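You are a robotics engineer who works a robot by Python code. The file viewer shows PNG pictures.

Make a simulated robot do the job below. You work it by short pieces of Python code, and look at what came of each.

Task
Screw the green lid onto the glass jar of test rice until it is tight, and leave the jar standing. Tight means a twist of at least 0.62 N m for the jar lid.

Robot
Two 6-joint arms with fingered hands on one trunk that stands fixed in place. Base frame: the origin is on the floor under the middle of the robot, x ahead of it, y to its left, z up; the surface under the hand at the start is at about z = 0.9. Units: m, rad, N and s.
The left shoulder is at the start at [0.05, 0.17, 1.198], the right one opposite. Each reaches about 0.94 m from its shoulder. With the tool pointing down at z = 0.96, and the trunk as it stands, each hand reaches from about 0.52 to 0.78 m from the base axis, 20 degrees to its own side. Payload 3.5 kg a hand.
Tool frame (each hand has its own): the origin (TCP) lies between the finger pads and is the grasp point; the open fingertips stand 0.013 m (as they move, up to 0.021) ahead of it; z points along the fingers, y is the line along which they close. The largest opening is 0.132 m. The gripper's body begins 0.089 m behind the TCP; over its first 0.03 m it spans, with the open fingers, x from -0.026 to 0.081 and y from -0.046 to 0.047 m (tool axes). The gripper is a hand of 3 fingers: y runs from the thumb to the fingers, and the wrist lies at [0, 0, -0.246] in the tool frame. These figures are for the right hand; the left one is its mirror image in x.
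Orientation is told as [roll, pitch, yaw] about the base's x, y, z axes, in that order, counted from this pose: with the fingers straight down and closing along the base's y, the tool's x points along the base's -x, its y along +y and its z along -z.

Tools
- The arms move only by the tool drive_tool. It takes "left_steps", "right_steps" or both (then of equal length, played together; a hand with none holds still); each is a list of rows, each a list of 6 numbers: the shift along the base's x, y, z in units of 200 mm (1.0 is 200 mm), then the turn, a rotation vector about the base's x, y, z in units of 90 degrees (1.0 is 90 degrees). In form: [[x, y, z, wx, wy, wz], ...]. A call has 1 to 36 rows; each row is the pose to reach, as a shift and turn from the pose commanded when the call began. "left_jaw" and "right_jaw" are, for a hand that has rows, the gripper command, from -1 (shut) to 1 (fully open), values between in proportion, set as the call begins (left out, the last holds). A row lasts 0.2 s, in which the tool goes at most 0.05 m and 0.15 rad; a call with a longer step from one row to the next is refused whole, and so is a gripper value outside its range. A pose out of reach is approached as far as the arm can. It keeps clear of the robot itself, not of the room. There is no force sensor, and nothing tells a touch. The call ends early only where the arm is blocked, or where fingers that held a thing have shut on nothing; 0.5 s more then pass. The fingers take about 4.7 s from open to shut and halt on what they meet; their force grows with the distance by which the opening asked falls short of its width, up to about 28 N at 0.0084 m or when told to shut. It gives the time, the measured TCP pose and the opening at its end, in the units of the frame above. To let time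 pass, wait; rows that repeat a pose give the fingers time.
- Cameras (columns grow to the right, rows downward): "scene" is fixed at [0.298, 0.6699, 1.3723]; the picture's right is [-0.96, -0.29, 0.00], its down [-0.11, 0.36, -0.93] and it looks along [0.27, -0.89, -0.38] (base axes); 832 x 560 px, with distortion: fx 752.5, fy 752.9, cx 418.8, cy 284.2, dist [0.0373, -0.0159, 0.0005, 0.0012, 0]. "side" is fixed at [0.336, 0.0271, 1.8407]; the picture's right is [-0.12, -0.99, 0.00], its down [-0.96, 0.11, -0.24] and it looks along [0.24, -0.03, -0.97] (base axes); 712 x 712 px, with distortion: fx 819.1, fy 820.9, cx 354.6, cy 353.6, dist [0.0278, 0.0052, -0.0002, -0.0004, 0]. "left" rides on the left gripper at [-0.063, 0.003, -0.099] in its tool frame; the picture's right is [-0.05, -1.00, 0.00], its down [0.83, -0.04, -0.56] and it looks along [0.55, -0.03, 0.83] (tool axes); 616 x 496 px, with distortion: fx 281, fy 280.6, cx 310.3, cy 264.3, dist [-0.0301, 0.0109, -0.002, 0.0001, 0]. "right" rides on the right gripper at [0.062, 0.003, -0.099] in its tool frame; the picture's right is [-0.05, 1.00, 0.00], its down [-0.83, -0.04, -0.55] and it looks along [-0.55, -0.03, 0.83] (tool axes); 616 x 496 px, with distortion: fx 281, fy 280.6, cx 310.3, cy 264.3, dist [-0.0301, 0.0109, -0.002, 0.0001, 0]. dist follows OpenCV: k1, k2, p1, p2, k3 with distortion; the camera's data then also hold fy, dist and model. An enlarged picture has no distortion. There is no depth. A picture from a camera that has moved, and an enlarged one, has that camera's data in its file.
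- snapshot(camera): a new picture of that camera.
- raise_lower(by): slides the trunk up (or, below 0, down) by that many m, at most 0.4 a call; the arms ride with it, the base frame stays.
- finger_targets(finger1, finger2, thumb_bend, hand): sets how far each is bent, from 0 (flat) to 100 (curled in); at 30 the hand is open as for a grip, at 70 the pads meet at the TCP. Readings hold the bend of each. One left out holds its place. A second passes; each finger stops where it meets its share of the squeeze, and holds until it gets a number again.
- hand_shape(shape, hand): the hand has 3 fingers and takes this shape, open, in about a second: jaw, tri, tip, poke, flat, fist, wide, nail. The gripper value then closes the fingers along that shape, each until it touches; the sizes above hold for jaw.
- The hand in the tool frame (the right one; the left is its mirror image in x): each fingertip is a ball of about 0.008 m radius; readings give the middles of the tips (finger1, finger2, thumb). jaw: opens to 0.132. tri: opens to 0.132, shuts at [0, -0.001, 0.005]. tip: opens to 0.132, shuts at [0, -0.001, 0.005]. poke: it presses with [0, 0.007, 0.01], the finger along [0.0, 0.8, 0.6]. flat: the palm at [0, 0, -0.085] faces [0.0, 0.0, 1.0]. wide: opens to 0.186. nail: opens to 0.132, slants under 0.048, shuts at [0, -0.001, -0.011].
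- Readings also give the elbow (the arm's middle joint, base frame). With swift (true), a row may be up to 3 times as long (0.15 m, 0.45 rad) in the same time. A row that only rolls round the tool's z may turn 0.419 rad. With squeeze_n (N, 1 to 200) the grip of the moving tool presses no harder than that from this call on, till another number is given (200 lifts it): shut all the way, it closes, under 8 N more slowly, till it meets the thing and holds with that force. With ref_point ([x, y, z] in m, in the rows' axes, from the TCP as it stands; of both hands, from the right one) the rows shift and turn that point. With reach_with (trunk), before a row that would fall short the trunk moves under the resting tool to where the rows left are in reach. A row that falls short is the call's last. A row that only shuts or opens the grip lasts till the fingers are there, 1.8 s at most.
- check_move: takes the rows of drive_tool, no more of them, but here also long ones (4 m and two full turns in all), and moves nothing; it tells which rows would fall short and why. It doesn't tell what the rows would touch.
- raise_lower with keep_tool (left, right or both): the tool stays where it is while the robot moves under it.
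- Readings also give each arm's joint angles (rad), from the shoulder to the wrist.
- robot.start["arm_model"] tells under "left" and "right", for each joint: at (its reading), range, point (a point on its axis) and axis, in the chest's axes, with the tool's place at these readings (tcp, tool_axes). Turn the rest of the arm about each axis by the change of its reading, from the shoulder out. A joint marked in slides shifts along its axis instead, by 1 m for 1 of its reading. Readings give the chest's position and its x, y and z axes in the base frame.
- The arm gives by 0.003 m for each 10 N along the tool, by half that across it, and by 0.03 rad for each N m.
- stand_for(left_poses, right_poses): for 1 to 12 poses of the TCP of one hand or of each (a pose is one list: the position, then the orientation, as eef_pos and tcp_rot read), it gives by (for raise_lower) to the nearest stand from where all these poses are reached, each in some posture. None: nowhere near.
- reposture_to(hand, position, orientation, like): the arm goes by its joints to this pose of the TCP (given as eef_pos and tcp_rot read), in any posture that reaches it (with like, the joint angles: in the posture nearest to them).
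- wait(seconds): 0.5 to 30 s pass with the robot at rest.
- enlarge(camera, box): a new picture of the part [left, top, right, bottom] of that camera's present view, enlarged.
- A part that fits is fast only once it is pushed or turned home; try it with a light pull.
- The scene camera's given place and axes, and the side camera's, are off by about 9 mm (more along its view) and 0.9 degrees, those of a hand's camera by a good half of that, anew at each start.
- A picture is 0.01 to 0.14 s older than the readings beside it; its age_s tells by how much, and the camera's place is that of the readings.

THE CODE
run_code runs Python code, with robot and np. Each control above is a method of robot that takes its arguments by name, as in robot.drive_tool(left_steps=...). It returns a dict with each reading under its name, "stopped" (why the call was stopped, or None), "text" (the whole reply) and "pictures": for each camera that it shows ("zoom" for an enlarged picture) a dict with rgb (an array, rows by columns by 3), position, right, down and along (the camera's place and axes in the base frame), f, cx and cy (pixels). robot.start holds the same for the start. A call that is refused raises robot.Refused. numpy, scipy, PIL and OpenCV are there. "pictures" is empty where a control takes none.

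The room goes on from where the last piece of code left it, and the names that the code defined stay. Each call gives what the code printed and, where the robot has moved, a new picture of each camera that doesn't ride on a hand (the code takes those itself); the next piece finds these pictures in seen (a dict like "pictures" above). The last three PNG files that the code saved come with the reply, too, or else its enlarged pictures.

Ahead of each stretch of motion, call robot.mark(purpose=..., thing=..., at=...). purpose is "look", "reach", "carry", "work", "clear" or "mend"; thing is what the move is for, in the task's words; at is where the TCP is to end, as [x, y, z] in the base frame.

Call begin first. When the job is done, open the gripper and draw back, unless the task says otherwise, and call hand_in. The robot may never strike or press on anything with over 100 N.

Request:
begin()

```text
The code runs in /workdir/runs/start0.
clock: 0.0
left_eef_pos: [0.4933, 0.239, 1.1651]
left_tcp_rot: [-0.002, -0.005, 0.0]
left_grip_width: 0.1318
left_shape: jaw
left_bend: [30.0, 30.0, 30.0]
left_fingertips: [[-0.0124, 0.0741, 0.005], [0.0122, 0.0748, 0.0044], [0.0003, -0.0751, 0.0033]]
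left_joint angles: [0.155, 2.016, 0.0, 0.075, 0.0, -2.011, 1.415]
left_elbow: [0.4008, 0.2233, 1.3693]
right_eef_pos: [0.6296, -0.2343, 1.2279]
right_tcp_rot: [-0.001, -0.005, -0.002]
right_grip_width: 0.1318
right_shape: jaw
right_bend: [30.0, 30.0, 30.0]
right_fingertips: [[0.0129, 0.0736, 0.0046], [-0.0119, 0.0744, 0.0048], [-0.0012, -0.0757, 0.0044]]
right_joint angles: [0.112, 2.014, 0.0, 0.225, 0.002, -2.011, -1.681]
right_elbow: [0.5392, -0.2244, 1.4311]
trunk travel left (down, up): [-0.683, 0.027]
chest position: [0.0003, -0.0012, 1.1968]
chest axes: [[1.0, -0.0002, -0.0002], [0.0002, 1.0, 0.0], [0.0002, 0.0, 1.0]]
at 0 s; pictures: scene, side
```

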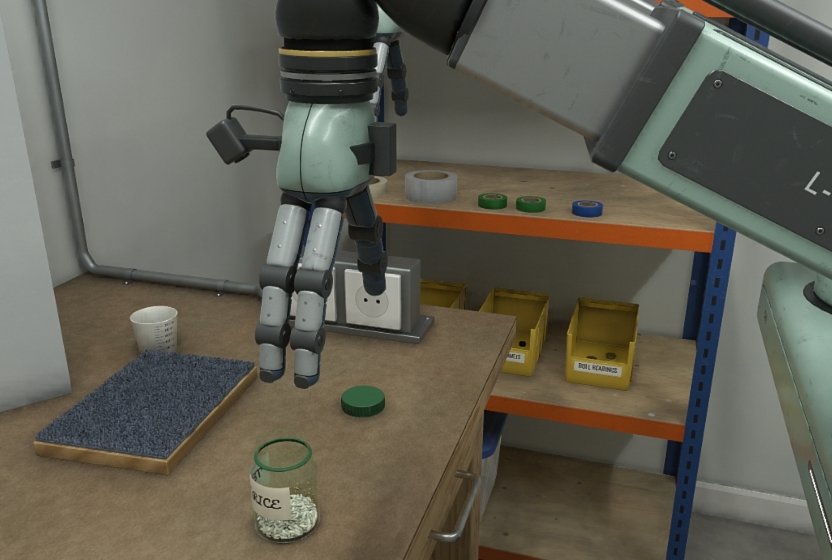

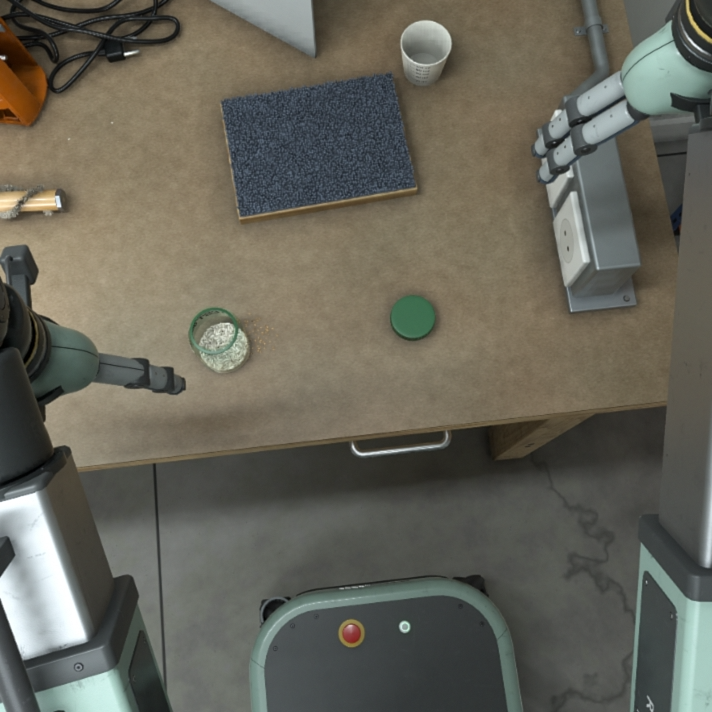

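```python
import cv2, json
from PIL import Image
print(robot.start.keys())
print(robot.start['arm_model'])
def save(p,name): Image.fromarray(np.asarray(p['rgb']).astype('uint8')).save(name)
P={}
for k,p in robot.start['pictures'].items():
    print(k,{a:b for a,b in p.items() if a!='rgb'})
P['jar_scene']=robot.enlarge(camera='scene',box=[220,420,360,560])['pictures']['zoom']
P['lid_scene']=robot.enlarge(camera='scene',box=[313,355,413,445])['pictures']['zoom']
P['jar_side']=robot.enlarge(camera='side',box=[160,280,280,400])['pictures']['zoom']
for k in P:
    save(P[k],k+'.png'); print(k,P[k]['rgb'].shape,{a:b for a,b in P[k].items() if a!='rgb'})
```

```text
dict_keys(['stopped', 'text', 'clock', 'left_eef_pos', 'left_tcp_rot', 'left_grip_width', 'left_shape', 'left_bend', 'left_fingertips', 'left_joint angles', 'left_elbow', 'right_eef_pos', 'right_tcp_rot', 'right_grip_width', 'right_shape', 'right_bend', 'right_fingertips', 'right_joint angles', 'right_elbow', 'trunk travel left (down, up)', 'chest position', 'chest axes', 'pictures', 'arm_model'])
{'left': {'at': [0.15603, 2.01533, 0.00017, 0.07487, 0.00017, -2.0101, 1.41476], 'range': [[-1.8675, 1.8675], [0.66323, 2.40855], [0.0, 0.0], [0.0, 0.27925], [-2.86234, 2.86234], [-2.00713, 2.00713], [-3.00197, 3.00197]], 'point': [[0.0498, 0.17, -0.1293], [0.0498, 0.17, 0.0007], [0.3174, 0.2121, 0.1297], [0.402, 0.2254, 0.1706], [0.402, 0.2254, 0.1706], [0.4912, 0.2395, 0.2136], [0.4915, 0.2395, 0.1486]], 'axis': [[-0.0002, 0.0, 1.0], [0.1555, -0.9878, 0.0], [0.0, 0.0, 0.0], [0.8918, 0.1404, 0.4301], [-0.8918, -0.1404, -0.4301], [0.1554, -0.9879, 0.0002], [-0.0053, -0.0007, 1.0]], 'slides': [False, False, False, True, False, False, False], 'tcp': [0.4925, 0.2396, -0.0328], 'tool_axes': [[-1.0, 0.0, -0.0053], [0.0, 1.0, 0.0007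], [0.0053, 0.0007, -1.0]]}, 'right': {'at': [0.11153, 2.01498, 0.0, 0.22427, 0.00157, -2.0101, -1.68075], 'range': [[-1.8675, 1.8675], [0.66323, 2.40855], [0.0, 0.0], [0.0, 0.27925], [-2.86234, 2.86234], [-2.00713, 2.00713], [-3.00197, 3.00197]], 'point': [[0.0498, -0.17, -0.1293], [0.0498, -0.17, 0.0007], [0.319, -0.2002, 0.1297], [0.5383, -0.2248, 0.2347], [0.5383, -0.2248, 0.2347], [0.628, -0.2348, 0.2777], [0.6283, -0.2348, 0.2127]], 'axis': [[0.0002, 0.0, -1.0], [-0.1114, -0.9938, 0.0], [0.0, 0.0, 0.0], [0.8973, -0.1006, 0.4298], [0.8973, -0.1006, 0.4298], [-0.1107, -0.9939, -0.0014], [0.0052, 0.0008, -1.0]], 'slides': [False, False, False, True, False, False, False], 'tcp': [0.6293, -0.2346, 0.0313], 'tool_axes': [[-1.0, 0.0011, -0.0052], [0.0011, 1.0, 0.0008], [0.0052, 0.0008, -1.0]]}}
scene {'position': array([0.298 , 0.6699, 1.3723]), 'right': array([-0.9561, -0.2932,  0.    ]), 'down': array([-0.1108,  0.3613, -0.9258]), 'along': array([ 0.2714, -0.8852, -0.3779]), 'f': 752.5, 'cx': 418.8, 'cy': 284.2, 'fy': 752.9, 'dist': array([ 0.0373, -0.0159,  0.0005,  0.0012,  0.    ]), 'model': 'radial', 'age_s': 0.076}
right {'position': array([ 0.5666, -0.2309,  1.328 ]), 'right': array([0.053 , 0.9986, 0.0016]), 'down': array([ 0.8264, -0.0448,  0.5613]), 'along': array([ 0.5605, -0.0285, -0.8276]), 'f': 281.0, 'cx': 310.3, 'cy': 264.3, 'fy': 280.6, 'dist': array([-0.0301,  0.0109, -0.002 ,  0.0001,  0.    ]), 'model': 'radial', 'age_s': 0.05}
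left {'position': array([0.5556, 0.2433, 1.2628]), 'right': array([ 0.0535, -0.9986,  0.    ]), 'down': array([-0.8337, -0.0446,  0.5505]), 'along': array([-0.5497, -0.0295, -0.8348]), 'f': 281.0, 'cx': 310.3, 'cy': 264.3, 'fy': 280.6, 'dist': array([-0.0301,  0.0109, -0.002 ,  0.0001,  0.    ]), 'model': 'radial', 'age_s': 0.032}
side {'position': array([0.336 , 0.0271, 1.8407]), 'right': array([-0.1181, -0.993 ,  0.    ]), 'down': array([-0.9633,  0.1146, -0.2426]), 'along': array([ 0.2409, -0.0286, -0.9701]), 'f': 819.1, 'cx': 354.6, 'cy': 353.6, 'fy': 820.9, 'dist': array([ 0.0278,  0.0052, -0.0002, -0.0004,  0.    ]), 'model': 'radial', 'age_s': 0.089}
jar_scene (563, 832, 3) {'position': array([0.298 , 0.6699, 1.3723]), 'right': array([-0.9561, -0.2932,  0.    ]), 'down': array([-0.1108,  0.3613, -0.9258]), 'along': array([ 0.2714, -0.8852, -0.3779]), 'f': 3048.5, 'cx': 936.3, 'cy': -547.9, 'age_s': 0.076}
lid_scene (563, 832, 3) {'position': array([0.298 , 0.6699, 1.3723]), 'right': array([-0.9561, -0.2932,  0.    ]), 'down': array([-0.1108,  0.3613, -0.9258]), 'along': array([ 0.2714, -0.8852, -0.3779]), 'f': 4726.8, 'cx': 766.4, 'cy': -444.3, 'age_s': 0.076}
jar_side (712, 712, 3) {'position': array([0.336 , 0.0271, 1.8407]), 'right': array([-0.1181, -0.993 ,  0.    ]), 'down': array([-0.9633,  0.1146, -0.2426]), 'along': array([ 0.2409, -0.0286, -0.9701]), 'f': 4871.0, 'cx': 1155.1, 'cy': 436.6, 'age_s': 0.089}
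at 0 s; pictures: jar_scene.png, lid_scene.png, jar_side.png
```

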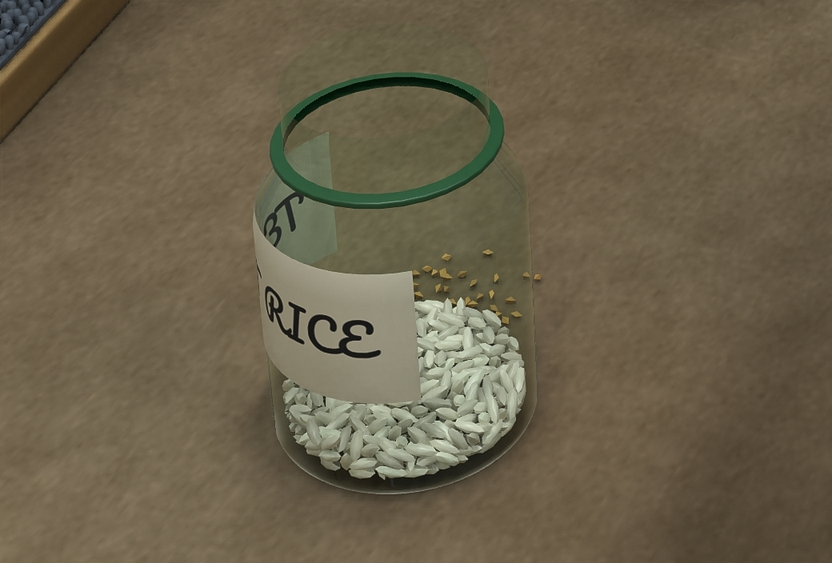

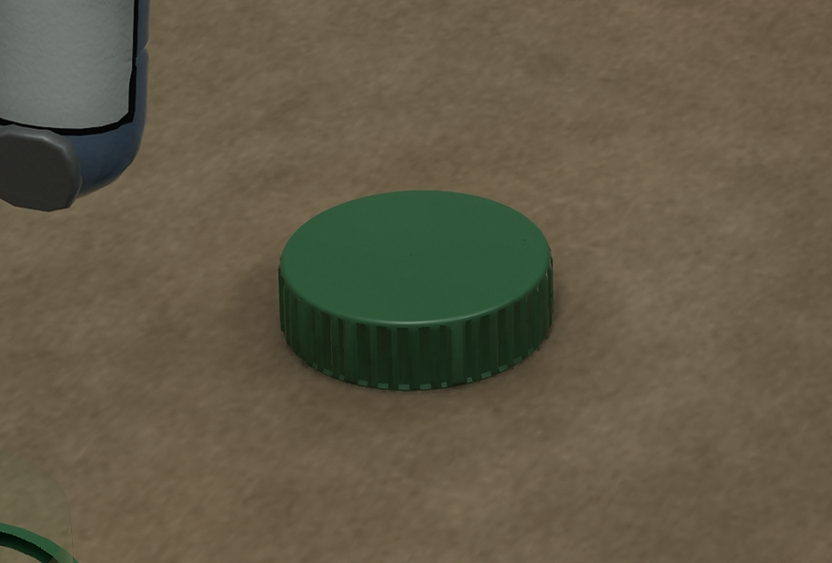

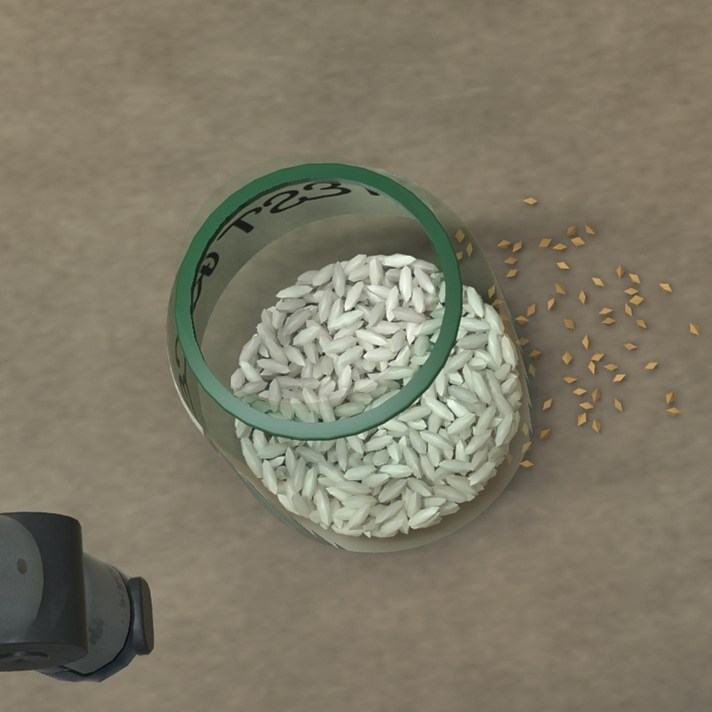

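```python
P['lid_side']=robot.enlarge(camera='side',box=[353,257,473,377])['pictures']['zoom']
P['L0']=robot.snapshot(camera='left')['pictures']['left']
P['R0']=robot.snapshot(camera='right')['pictures']['right']
for k in ['lid_side','L0','R0']:
    save(P[k],k+'.png'); print(k,P[k]['rgb'].shape,{a:b for a,b in P[k].items() if a!='rgb'})
```

```text
lid_side (712, 712, 3) {'position': array([0.336 , 0.0271, 1.8407]), 'right': array([-0.1181, -0.993 ,  0.    ]), 'down': array([-0.9633,  0.1146, -0.2426]), 'along': array([ 0.2409, -0.0286, -0.9701]), 'f': 4861.2, 'cx': 9.4, 'cy': 572.5, 'age_s': 0.089}
L0 (496, 616, 3) {'position': array([0.5556, 0.2433, 1.2628]), 'right': array([ 0.0535, -0.9986,  0.    ]), 'down': array([-0.8337, -0.0446,  0.5505]), 'along': array([-0.5497, -0.0295, -0.8348]), 'f': 281.0, 'cx': 310.3, 'cy': 264.3, 'fy': 280.6, 'dist': array([-0.0301,  0.0109, -0.002 ,  0.0001,  0.    ]), 'model': 'radial', 'age_s': 0.032}
R0 (496, 616, 3) {'position': array([ 0.5666, -0.2309,  1.328 ]), 'right': array([0.053 , 0.9986, 0.0016]), 'down': array([ 0.8264, -0.0448,  0.5613]), 'along': array([ 0.5605, -0.0285, -0.8276]), 'f': 281.0, 'cx': 310.3, 'cy': 264.3, 'fy': 280.6, 'dist': array([-0.0301,  0.0109, -0.002 ,  0.0001,  0.    ]), 'model': 'radial', 'age_s': 0.05}
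at 0 s; pictures: lid_side.png, L0.png, R0.png
```

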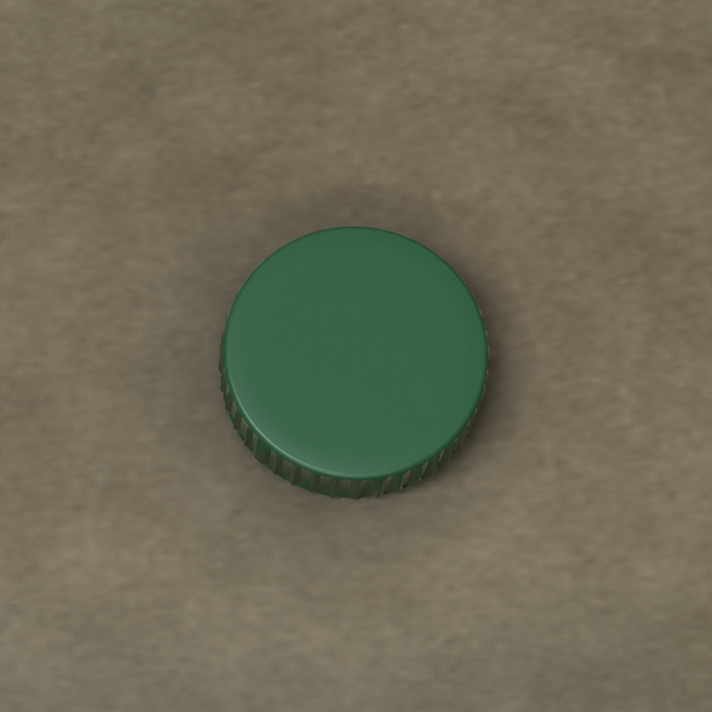

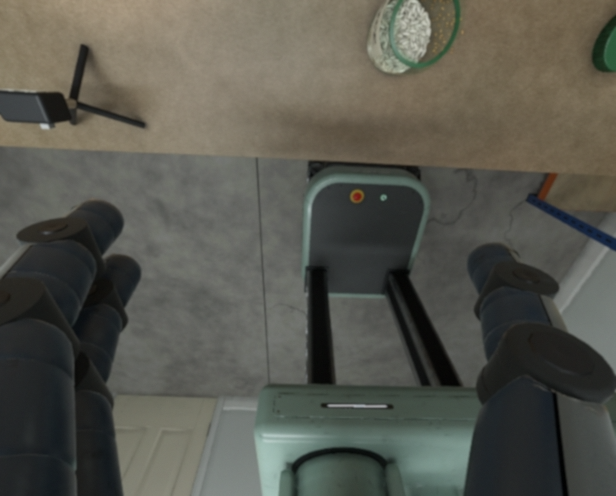

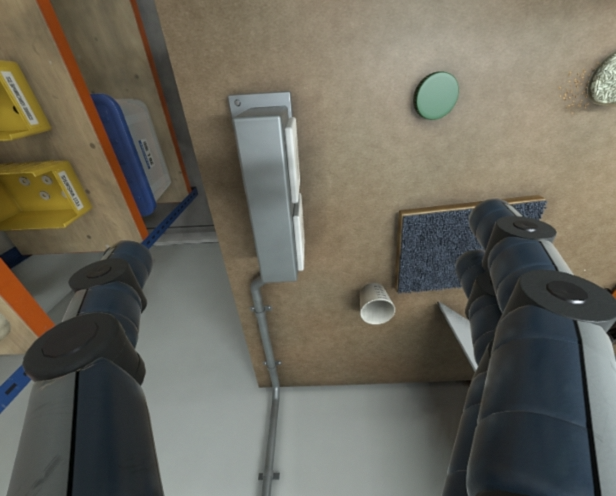

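```python
from scipy.optimize import least_squares
from scipy.spatial.transform import Rotation as Rot
def ray(p,u,v):
    if 'dist' in p:
        K=np.array([[p['f'],0,p['cx']],[0,p['fy'],p['cy']],[0,0,1]])
        x,y=cv2.undistortPoints(np.array([[[u,v]]],float),K,np.array(p['dist']))[0,0]
    else: x,y=(u-p['cx'])/p['f'],(v-p['cy'])/p['f']
    d=x*p['right']+y*p['down']+p['along']; return np.array(p['position']),d/np.linalg.norm(d)
def proj(p,X):
    X=np.atleast_2d(X)-p['position']
    c=np.stack([X@p['right'],X@p['down'],X@p['along']],1)
    if 'dist' in p:
        K=np.array([[p['f'],0,p['cx']],[0,p['fy'],p['cy']],[0,0,1]])
        return cv2.projectPoints(c,np.zeros(3),np.zeros(3),K,np.array(p['dist']))[0][:,0]
    return np.stack([p['f']*c[:,0]/c[:,2]+p['cx'],p['f']*c[:,1]/c[:,2]+p['cy']],1)
def onz(p,u,v,z):
    o,d=ray(p,u,v); return o+d*(z-o[2])/d[2]
def tri(rs):
    A=np.zeros((3,3));b=np.zeros(3)
    for o,d in rs:
        M=np.eye(3)-np.outer(d,d);A+=M;b+=M@o
    X=np.linalg.solve(A,b)
    return X,[np.linalg.norm(np.cross(X-o,d)) for o,d in rs]
np.set_printoptions(precision=4,suppress=True)
print('lid top',tri([ray(P['lid_scene'],416,257),ray(P['lid_side'],356,352)]))
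print('lid top',tri([ray(P['lid_scene'],416,257),ray(P['lid_side'],356,352),ray(P['R0'],438,95)]))
print('lid top',tri([ray(P['lid_side'],356,352),ray(P['R0'],438,95)]))
print('lid top',tri([ray(P['lid_scene'],416,257),ray(P['R0'],438,95)]))
print('ring',tri([ray(P['jar_scene'],387,138),ray(P['jar_side'],318,299)]))
P['Ljar']=robot.enlarge(camera='left',box=[350,0,480,100])['pictures']['zoom']
P['Rlid']=robot.enlarge(camera='right',box=[385,55,490,135])['pictures']['zoom']
save(P['Ljar'],'a.png');save(P['Rlid'],'b.png')
im=P['jar_scene']['rgb'][0:260,230:560].astype(float)
im=np.clip((im-60)*3.5,0,255).astype('uint8')
Image.fromarray(cv2.resize(im,None,fx=3,fy=3,interpolation=cv2.INTER_CUBIC)).save('c.png')
```

```text
lid top (array([ 0.603 , -0.0766,  0.8978]), [np.float64(0.0044736673352104095), np.float64(0.004473667335210445)])
lid top (array([ 0.5986, -0.0699,  0.9058]), [np.float64(0.004954595232024612), np.float64(0.007947583651612333), np.float64(0.004829905598430448)])
lid top (array([ 0.5966, -0.0733,  0.9282]), [np.float64(0.0022824730152135385), np.float64(0.002282473015213484)])
lid top (array([ 0.595 , -0.0654,  0.9045]), [np.float64(0.0011405690472502611), np.float64(0.0011405690472500694)])
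ring (array([0.5923, 0.1513, 0.9681]), [np.float64(0.004915273259811651), np.float64(0.004915273259811703)])
at 0 s; pictures: a.png, b.png, c.png
```

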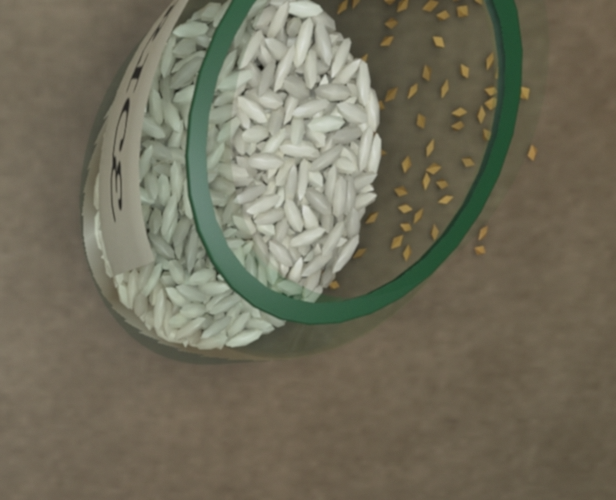

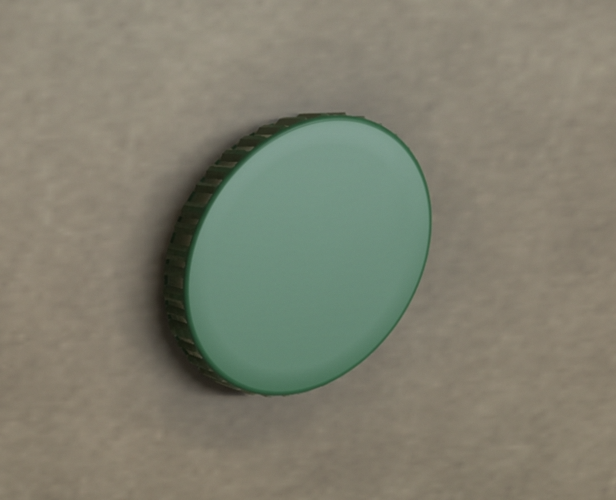

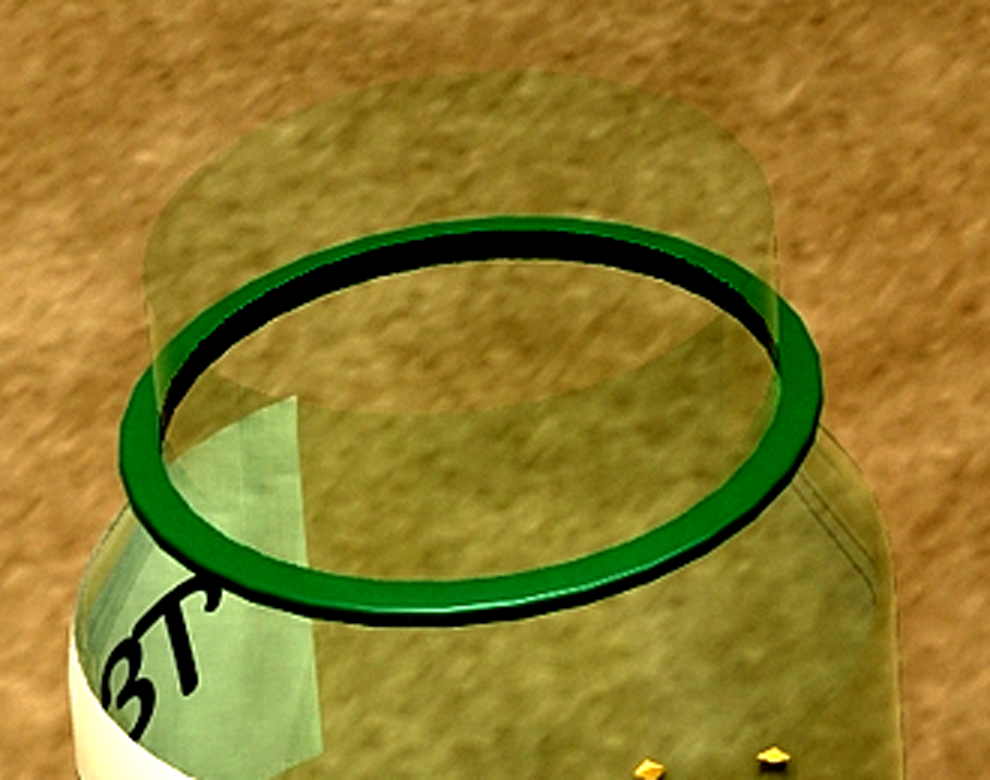

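```python
R0m=np.diag([-1.,1,-1])
def Rof(rpy): return Rot.from_euler('xyz',rpy).as_matrix()@R0m
def rpyof(R): return Rot.from_matrix(R@R0m.T).as_euler('xyz')
def tips(r,h): return np.array(r[h+'_eef_pos'])+np.array(r[h+'_fingertips'])@Rof(r[h+'_tcp_rot']).T
def zoom(cam,box): return robot.enlarge(camera=cam,box=[int(b) for b in box])['pictures']['zoom']
def drawballs(p,Xs,name,rad=0.008):
    im=np.ascontiguousarray(p['rgb']).copy()
    for X in Xs:
        u=proj(p,X)[0]; d=(X-p['position'])@p['along']
        if d>0: cv2.circle(im,(int(u[0]),int(u[1])),int(p['f']*rad/d),(255,0,0),1)
    Image.fromarray(im).save(name)
S=robot.start
P['ltip_scene']=zoom('scene',[230,250,430,400])
P['rtip_side']=zoom('side',[510,100,630,220])
drawballs(P['ltip_scene'],tips(S,'left'),'a.png')
drawballs(P['rtip_side'],tips(S,'right'),'b.png')
P['Ltri']=zoom('left',[0,20,170,160]); save(P['Ltri'],'c.png')
for uv in [(84,47),(144,125),(74,122),(30,105)]: print(onz(P['L0'],*uv,0.895))
print('edge',onz(P['L0'],50,148,0.895),onz(P['L0'],500,168,0.895))
```

```text
[0.5735 0.4825 0.895 ]
[0.5014 0.4391 0.895 ]
[0.5007 0.5223 0.895 ]
[0.516  0.5663 0.895 ]
edge [0.4693 0.5647 0.895 ] [ 0.4751 -0.0066  0.895 ]
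at 0 s; pictures: a.png, b.png, c.png
```

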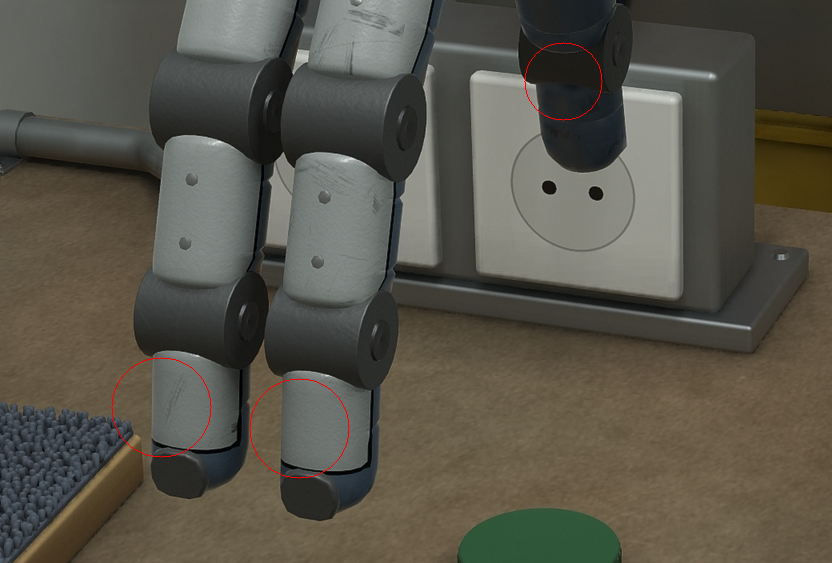

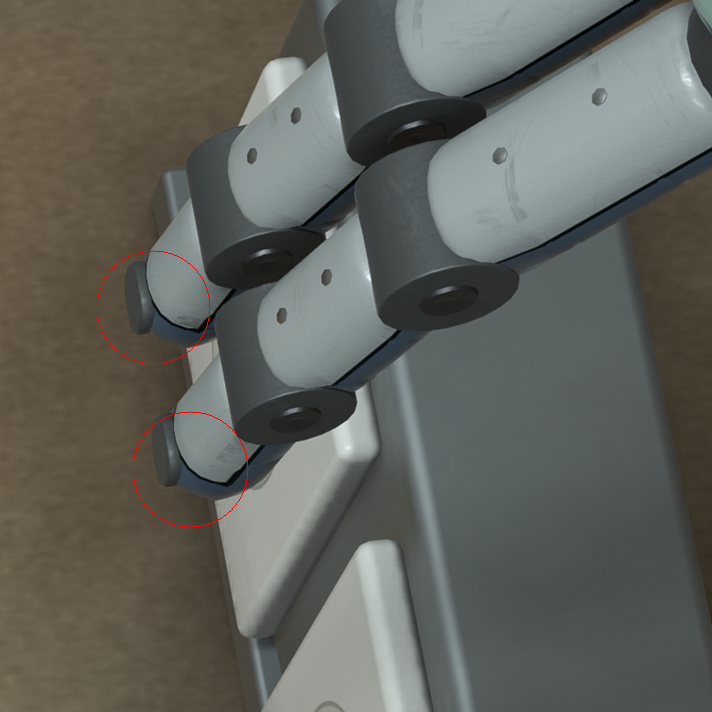

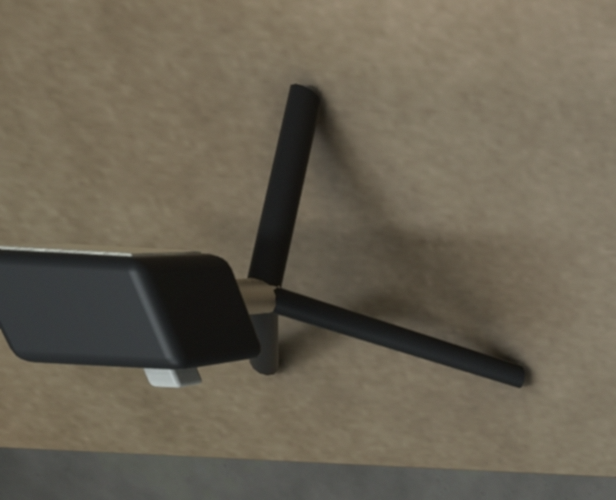

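```python
def rectify(p,x0,y0,z,half=0.05,res=0.0004):
    n=int(2*half/res); g=(np.arange(n)-n/2+0.5)*res
    X,Y=np.meshgrid(x0-g,y0-g,indexing='ij')
    uv=proj(p,np.stack([X.ravel(),Y.ravel(),np.full(X.size,z)],1)).astype('float32')
    return cv2.remap(np.ascontiguousarray(p['rgb']),uv[:,0].reshape(n,n),uv[:,1].reshape(n,n),cv2.INTER_LINEAR)
full={'scene':S['pictures']['scene'],'side':S['pictures']['side'],'left':P['L0'],'right':P['R0']}
def zoomat(cam,pf,x,y,z,half):
    uv=proj(pf,np.array([[x+a*half,y+b*half,z] for a in(-1,1) for b in(-1,1)]))
    H,W=pf['rgb'].shape[:2]
    l,t=np.maximum(uv.min(0),0); r,b=np.minimum(uv.max(0),[W,H])
    if r-l<15 or b-t<15: return None
    return zoom(cam,[l,t,r,b])
rows=[]
Z0={}
for (x,y) in [(0.58,0.08),(0.58,-0.15),(0.78,0.0)]:
    row=[]
    for cam in full:
        p=zoomat(cam,full[cam],x,y,0.895,0.1)
        Z0[(cam,x,y)]=p
        row.append(rectify(p,x,y,0.895,0.1,0.0005) if p is not None else np.zeros((400,400,3),'uint8'))
    rows.append(np.hstack(row))
Image.fromarray(np.vstack(rows)).save('a.png')
```

```text
at 0 s; pictures: a.png
```

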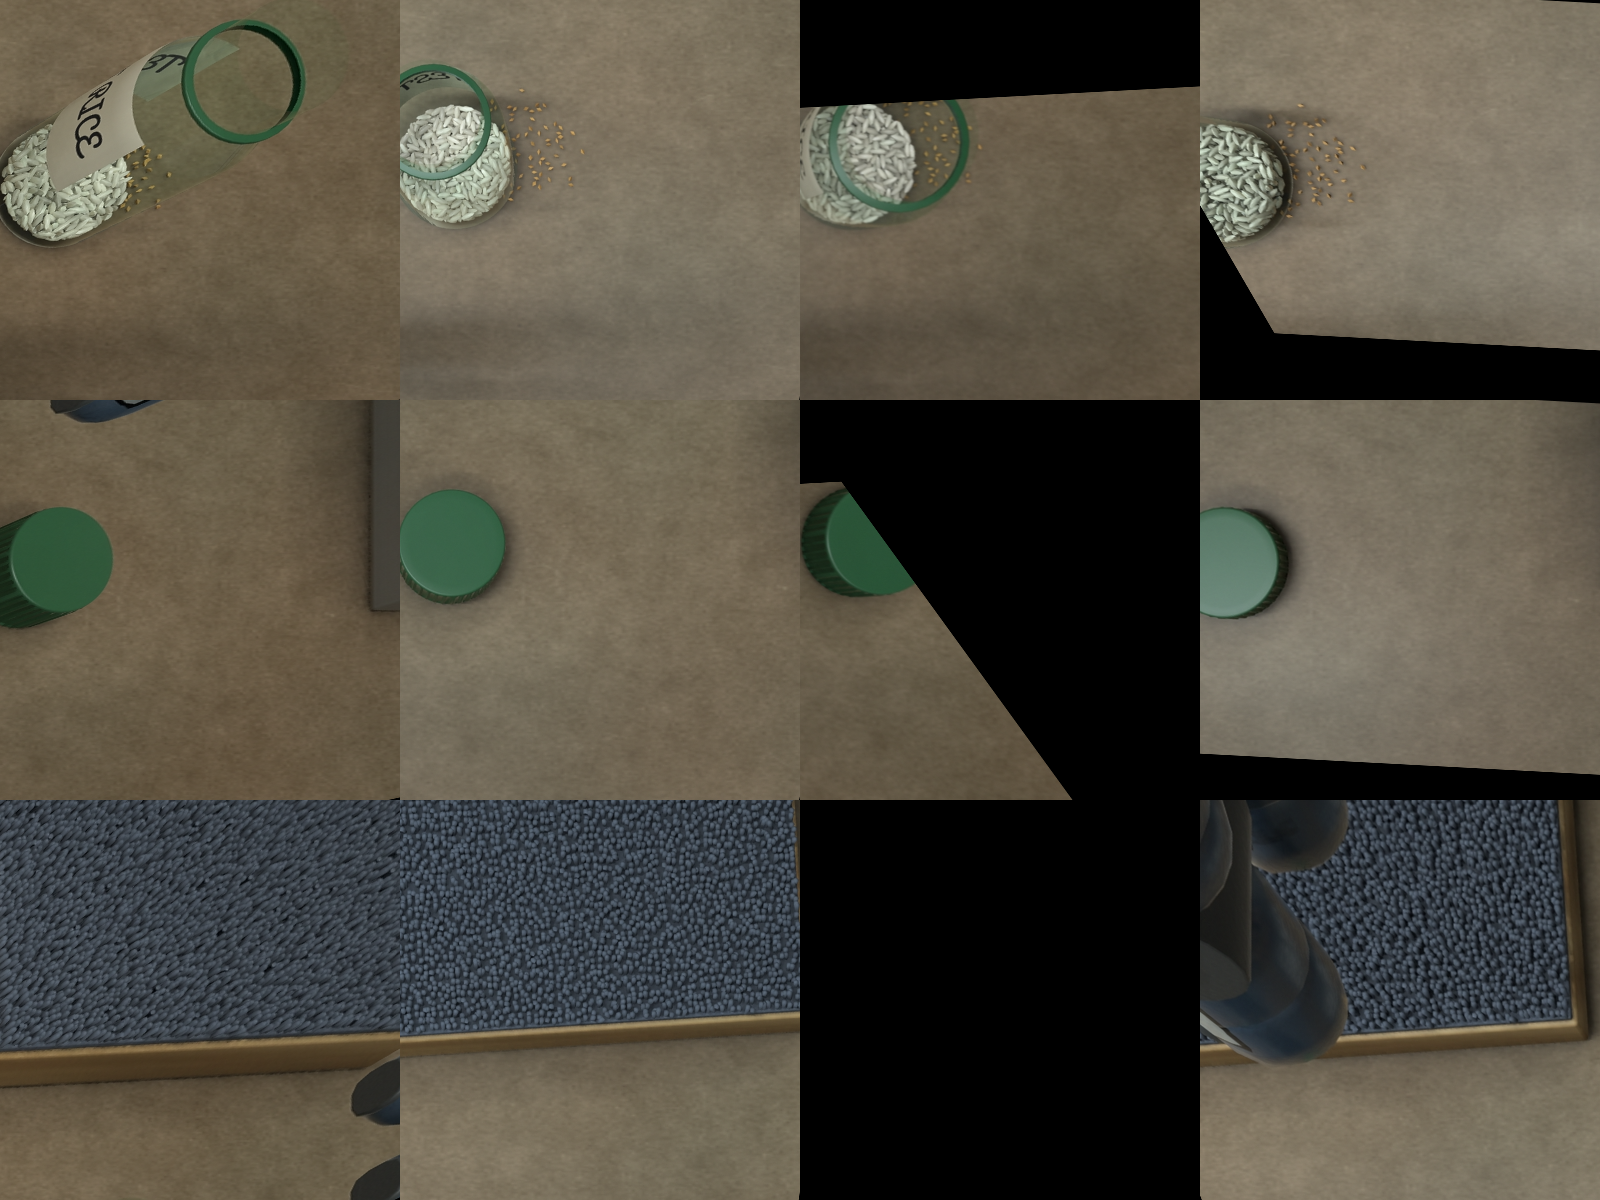

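```python
RES=0.0005; ZP=0.895
def bp(im):
    g=np.log(im.astype('float32').mean(2)+5)
    return cv2.GaussianBlur(g,(0,0),1.2)-cv2.GaussianBlur(g,(0,0),6)
centers=[(x,y) for x in (0.54,0.66,0.78,0.90) for y in (-0.2,-0.08,0.04,0.16,0.28)]
REF={c:zoomat('side',full['side'],*c,ZP,0.1) for c in centers}
REFr={c:bp(rectify(REF[c],*c,ZP,0.1,RES)) for c in centers}
def match(p,c,srch=36,hp=30):
    out=[]
    raw=rectify(p,*c,ZP,0.1,RES); B=bp(raw); A=REFr[c]; valid=raw.sum(2)>0
    for i in (120,200,280):
        for j in (120,200,280):
            T=A[i-hp:i+hp,j-hp:j+hp]
            if T.std()>0.022: continue
            sl=(slice(i-hp-srch,i+hp+srch),slice(j-hp-srch,j+hp+srch))
            m=cv2.matchTemplate(B[sl],T,cv2.TM_CCOEFF_NORMED)
            a,b=np.unravel_index(m.argmax(),m.shape)
            if m.max()<0.55 or min(a,b)==0 or max(a,b)==2*srch: continue
            if not valid[i-hp-srch+a:i+hp-srch+a,j-hp-srch+b:j+hp-srch+b].all(): continue
            da=0.5*(m[a-1,b]-m[a+1,b])/(m[a-1,b]-2*m[a,b]+m[a+1,b]); db=0.5*(m[a,b-1]-m[a,b+1])/(m[a,b-1]-2*m[a,b]+m[a,b+1])
            X0=np.array([c[0]-(i-200)*RES,c[1]-(j-200)*RES,ZP]); X1=X0-np.array([(a+da-srch)*RES,(b+db-srch)*RES,0])
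            out.append((X0,X1,m.max()))
    return out
def frame(p): return np.array(p['position']),np.stack([p['right'],p['down'],p['along']],1)
OBS=[]  # cam, view name, camera frame, X0 (ref plane point), X1
def collect(cam,pf,name):
    n=0
    for c in centers:
        if (np.array([[c[0]+a*.1,c[1]+b*.1,ZP] for a in(-1,1) for b in(-1,1)])-pf['position']).dot(pf['along']).min()<0.02: continue
        pp={k:v for k,v in pf.items() if k!='dist'}
        p=zoomat(cam,pp,*c,ZP,0.08)
        if p is None: continue
        for X0,X1,s in match(p,c): OBS.append((cam,name,frame(p),X0,X1)); n+=1
    print(name,n)
collect('scene',full['scene'],'scene');collect('left',P['L0'],'L0');collect('right',P['R0'],'R0')
for nm in ['scene','L0','R0']:
    d=np.array([o[4]-o[3] for o in OBS if o[1]==nm]); print(nm,d.mean(0),d.std(0))
```

```text
scene 37
L0 23
R0 77
scene [-0.0127  0.009   0.    ] [0.0027 0.0043 0.    ]
L0 [0.0001 0.0007 0.    ] [0.0018 0.0039 0.    ]
R0 [-0.0057  0.0074  0.    ] [0.0014 0.0019 0.    ]
at 0 s; pictures: 089_zoom.png, 090_zoom.png, 091_zoom.png
```

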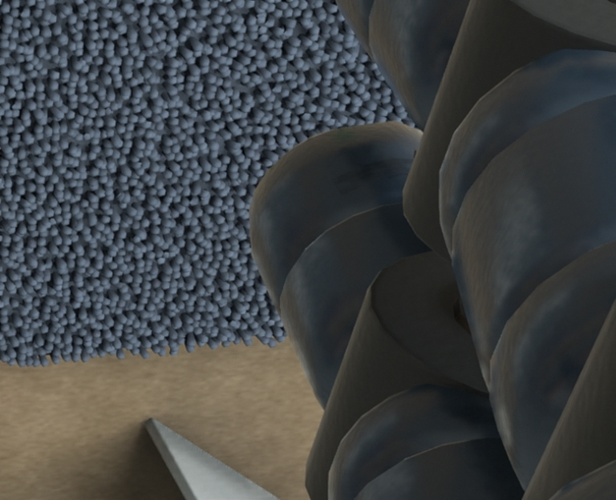

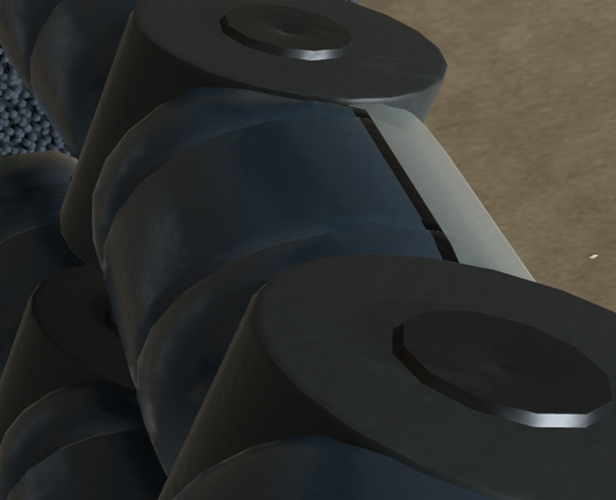

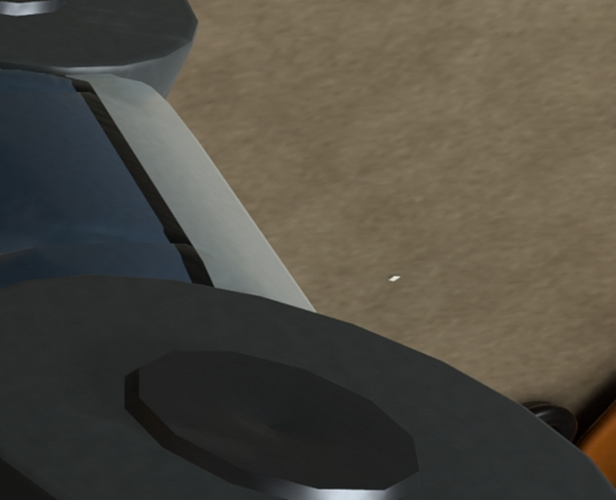

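```python
CAMS=['scene','side','left','right']
def orth(M):
    U,_,V=np.linalg.svd(M);return U@V
def cframe(fr,d):
    o,M=fr; return o+M@d[:3], M@Rot.from_rotvec(d[3:]).as_matrix()
def cdir(fr,d,X):
    o,M=fr; c=np.linalg.solve(M,(np.atleast_2d(X)-o).T).T
    o2,M2=cframe(fr,d); return o2,c@M2.T
def hit(o,D,z): return o+D*((z-o[2])/D[:,2])[:,None]
sidefr=frame(full['side'])
KNOWN=[]
tl,tr=tips(S,'left'),tips(S,'right')
for X,uv in zip(tl,[(200,455),(330,474),(582,133)]): KNOWN.append(('scene',P['ltip_scene'],uv,X,0.0015))
for X,uv in zip(tr,[(216,445),(186,293)]): KNOWN.append(('side',P['rtip_side'],uv,X,0.0015))
def solve():
    global CAL,ZT,VIEW
    names=sorted({(o[0],o[1]) for o in OBS})
    G={n:(next(o[2] for o in OBS if o[1]==n[1]),np.array([o[3] for o in OBS if o[1]==n[1]]),np.array([o[4] for o in OBS if o[1]==n[1]])) for n in names}
    hv=[n for n in names if n[0] in('left','right')]
    def unpack(v): return {c:v[6*i:6*i+6] for i,c in enumerate(CAMS)},v[24],{n[1]:v[25+6*i:31+6*i] for i,n in enumerate(hv)}
    def f(v,rep=False):
        C,z,V=unpack(v); r=[]
        for n,(fr,X0,X1) in G.items():
            e=(hit(*cdir(sidefr,C['side'],X0),z)-hit(*cdir(fr,C[n[0]]+V.get(n[1],0),X1),z))[:,:2]
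            if rep: print(n,len(e),'median err mm',np.median(np.abs(e))*1e3)
            e=e.ravel()/0.0003; r.append(np.sign(e)*np.sqrt(2*np.log1p(e**2/2)))
        for cam,p,uv,X,s in KNOWN:
            o,d=ray(p,*uv); o2,D=cdir(frame(p),C[cam],o+d); D=D[0]/np.linalg.norm(D)
            r.append(np.cross(X-o2,D)/s)
            if rep: print('known',cam,np.linalg.norm(r[-1])*s)
        for c in CAMS:
            k=1 if c in('scene','side') else 0.55
            r.append(C[c]/(k*np.array([.005,.005,.009,.009,.009,.009])))
        for n in V: r.append(V[n]/np.array([.0005]*3+[.0012]*3))
        r.append([(z-0.9)/0.02]); return np.concatenate(r)
    v=np.zeros(25+6*len(hv)); v[24]=0.895
    s=least_squares(f,v,x_scale=0.005); f(s.x,True)
    CAL,ZT,VIEW=unpack(s.x); sd=np.sqrt(np.diag(np.linalg.inv(s.jac.T@s.jac)))
    for i,c in enumerate(CAMS): print(c,CAL[c],sd[6*i:6*i+6])
    print('table',ZT,sd[24]); print(VIEW)
def cor(p,cam,view=None):
    o,M=cframe(frame(p),CAL[cam]+VIEW.get(view,0)); q=dict(p); q['position']=o;q['right'],q['down'],q['along']=M.T; return q
solve()
print('lid top',tri([ray(cor(P['lid_scene'],'scene'),416,257),ray(cor(P['lid_side'],'side'),356,352),ray(cor(P['Rlid'],'right','R0'),310,255)]))
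print('ring',tri([ray(cor(P['jar_scene'],'scene'),387,136),ray(cor(P['jar_side'],'side'),318,299)]))
save(P['lid_scene'],'a.png')
```

```text
('left', 'L0') 23 median err mm 0.04224009379066862
('right', 'R0') 77 median err mm 0.03339307345168532
('scene', 'scene') 37 median err mm 0.03241851168382659
known scene 0.0008675026204867007
known scene 7.11687086995071e-05
known scene 0.0004989406604506792
known side 0.0013402030721326066
known side 0.0004564826197766601
scene [-0.0024 -0.0017 -0.014   0.0161 -0.0014 -0.0047] [0.0016 0.0009 0.0037 0.0006 0.0021 0.0009]
side [-0.0023  0.0024 -0.0008 -0.0009 -0.0014 -0.0052] [0.0016 0.0016 0.0034 0.0016 0.0014 0.0021]
left [ 0.0026  0.0005  0.0084 -0.0012 -0.0009  0.0066] [0.0017 0.0015 0.0013 0.0032 0.002  0.0022]
right [ 0.0021 -0.0005  0.0015 -0.0047  0.0003 -0.0005] [0.0012 0.0011 0.0017 0.0016 0.0017 0.0021]
table 0.9036828993545052 0.001256707857861868
{'L0': array([ 0.0001,  0.    ,  0.0001, -0.0001, -0.0001,  0.0004]), 'R0': array([ 0.0001, -0.    ,  0.    , -0.0003,  0.    , -0.    ])}
lid top (array([ 0.5988, -0.0689,  0.9184]), [np.float64(0.00028041495840190844), np.float64(0.000485140203701143), np.float64(0.0004936550313177942)])
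ring (array([0.5896, 0.155 , 0.9815]), [np.float64(7.01783210024313e-05), np.float64(7.017832100226197e-05)])
at 0 s; pictures: a.png
```

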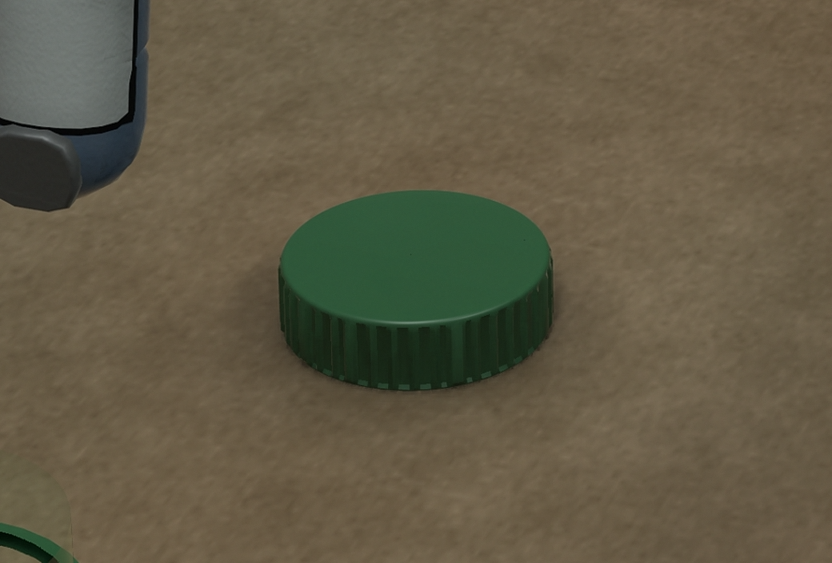

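```python
def circ(c,r,z,n=120):
    t=np.linspace(0,2*np.pi,n); return np.stack([c[0]+r*np.cos(t),c[1]+r*np.sin(t),np.full(n,z)],1)
def overlay(p,curves,name,gain=1):
    im=np.clip(np.ascontiguousarray(p['rgb']).astype(float)*gain,0,255).astype('uint8')
    for X in curves:
        for u in proj(p,X):
            if abs(u).max()<1e4: cv2.circle(im,(int(round(u[0])),int(round(u[1]))),1,(255,0,0),-1)
    Image.fromarray(im).save(name)
JAR=np.array([0.5896,0.155]); LID=np.array([0.5988,-0.0689])
overlay(cor(P['jar_scene'],'scene'),[circ(JAR,0.0262,0.9815),circ(JAR,0.0232,0.9945),circ(JAR,0.031,ZT+0.003),circ(JAR,0.031,0.968)],'a.png',1.5)
overlay(cor(P['lid_scene'],'scene'),[circ(LID,0.0262,0.918),circ(LID,0.0262,ZT)],'b.png',1.5)
CMD={h:(np.array(S[h+'_eef_pos']),Rof(S[h+'_tcp_rot'])) for h in('left','right')}
from scipy.spatial.transform import Slerp
def torows(h,poses):
    p0,R0=CMD[h]
    return [list(map(float,np.r_[(p-p0)/0.2,Rot.from_matrix(R@R0.T).as_rotvec()/(np.pi/2)])) for p,R in poses]
def ease(n): 
    t=np.arange(1,n+1)/n; return 0.5*t+0.5*(3*t**2-2*t**3)
def path(h,p1,R1,n,via=None,rs=None):
    p0,R0=CMD[h]; w=Rot.from_matrix(R1@R0.T).as_rotvec(); out=[]
    for s in ease(n):
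        p=p0+(p1-p0)*s if via is None else (1-s)**2*p0+2*s*(1-s)*np.array(via)+s*s*p1
        out.append((p,Rot.from_rotvec(w*(s if rs is None else rs(s))).as_matrix()@R0))
    return out
def sideR(az,tilt):
    z=np.array([np.cos(az)*np.cos(tilt),np.sin(az)*np.cos(tilt),-np.sin(tilt)]); y=np.array([-np.sin(az),np.cos(az),0]); return np.stack([np.cross(y,z),y,z],1)
for az in (-30,-45,-60):
    RL=sideR(np.radians(az),np.radians(8)); g=np.r_[JAR,ZT+0.036]; pre=g-RL[:,2]*0.075+[0,0,0.01]
    print(az,pre,'wrist',g-RL[:,2]*0.246)
    rows=torows('left',path('left',pre,RL,16)+[(g,RL)])
    print(robot.check_move(left_steps=rows)['text'])
```

```text
-30 [0.5253 0.1921 0.9601] wrist [0.3786 0.2768 0.9739]
left hand would fall short: row 5, 6, 7, 8, 9, 10, 11, 12, 13, 14, 15, 16, 17 (row 5: joint 3 at its end (1 is at the shoulder); short by 0.016 m and 0.105 rad; the last pose is in reach with the trunk moved by -0.5 m; with reach_with the robot looks for a place from which the rows are in reach)
left fingertips at the last pose, as now bent (base frame): [[0.632, 0.217, 0.951], [0.629, 0.218, 0.927], [0.555, 0.089, 0.939]]
-45 [0.5371 0.2075 0.9601] wrist [0.4173 0.3273 0.9739]
left hand would fall short: row 5, 6, 7, 8, 9, 10, 11, 12, 13, 14, 15, 16, 17 (row 5: joint 3 at its end (1 is at the shoulder); short by 0.011 m and 0.07 rad; another posture of the arm reaches the last pose; with reach_with the robot looks for a place from which the rows are in reach)
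left fingertips at the last pose, as now bent (base frame): [[0.646, 0.203, 0.951], [0.643, 0.206, 0.927], [0.539, 0.1, 0.939]]
-60 [0.5525 0.2193 0.9601] wrist [0.4678 0.366  0.9739]
left hand would fall short: row 6, 7, 8, 9, 10, 11, 12, 13, 14, 15, 16, 17 (row 6: joint 3 at its end (1 is at the shoulder); short by 0.016 m and 0.122 rad; another posture of the arm reaches the last pose; with reach_with the robot looks for a place from which the rows are in reach)
left fingertips at the last pose, as now bent (base frame): [[0.656, 0.187, 0.951], [0.655, 0.19, 0.927], [0.526, 0.115, 0.939]]
at 0 s; pictures: scene, side, a.png, b.png
```

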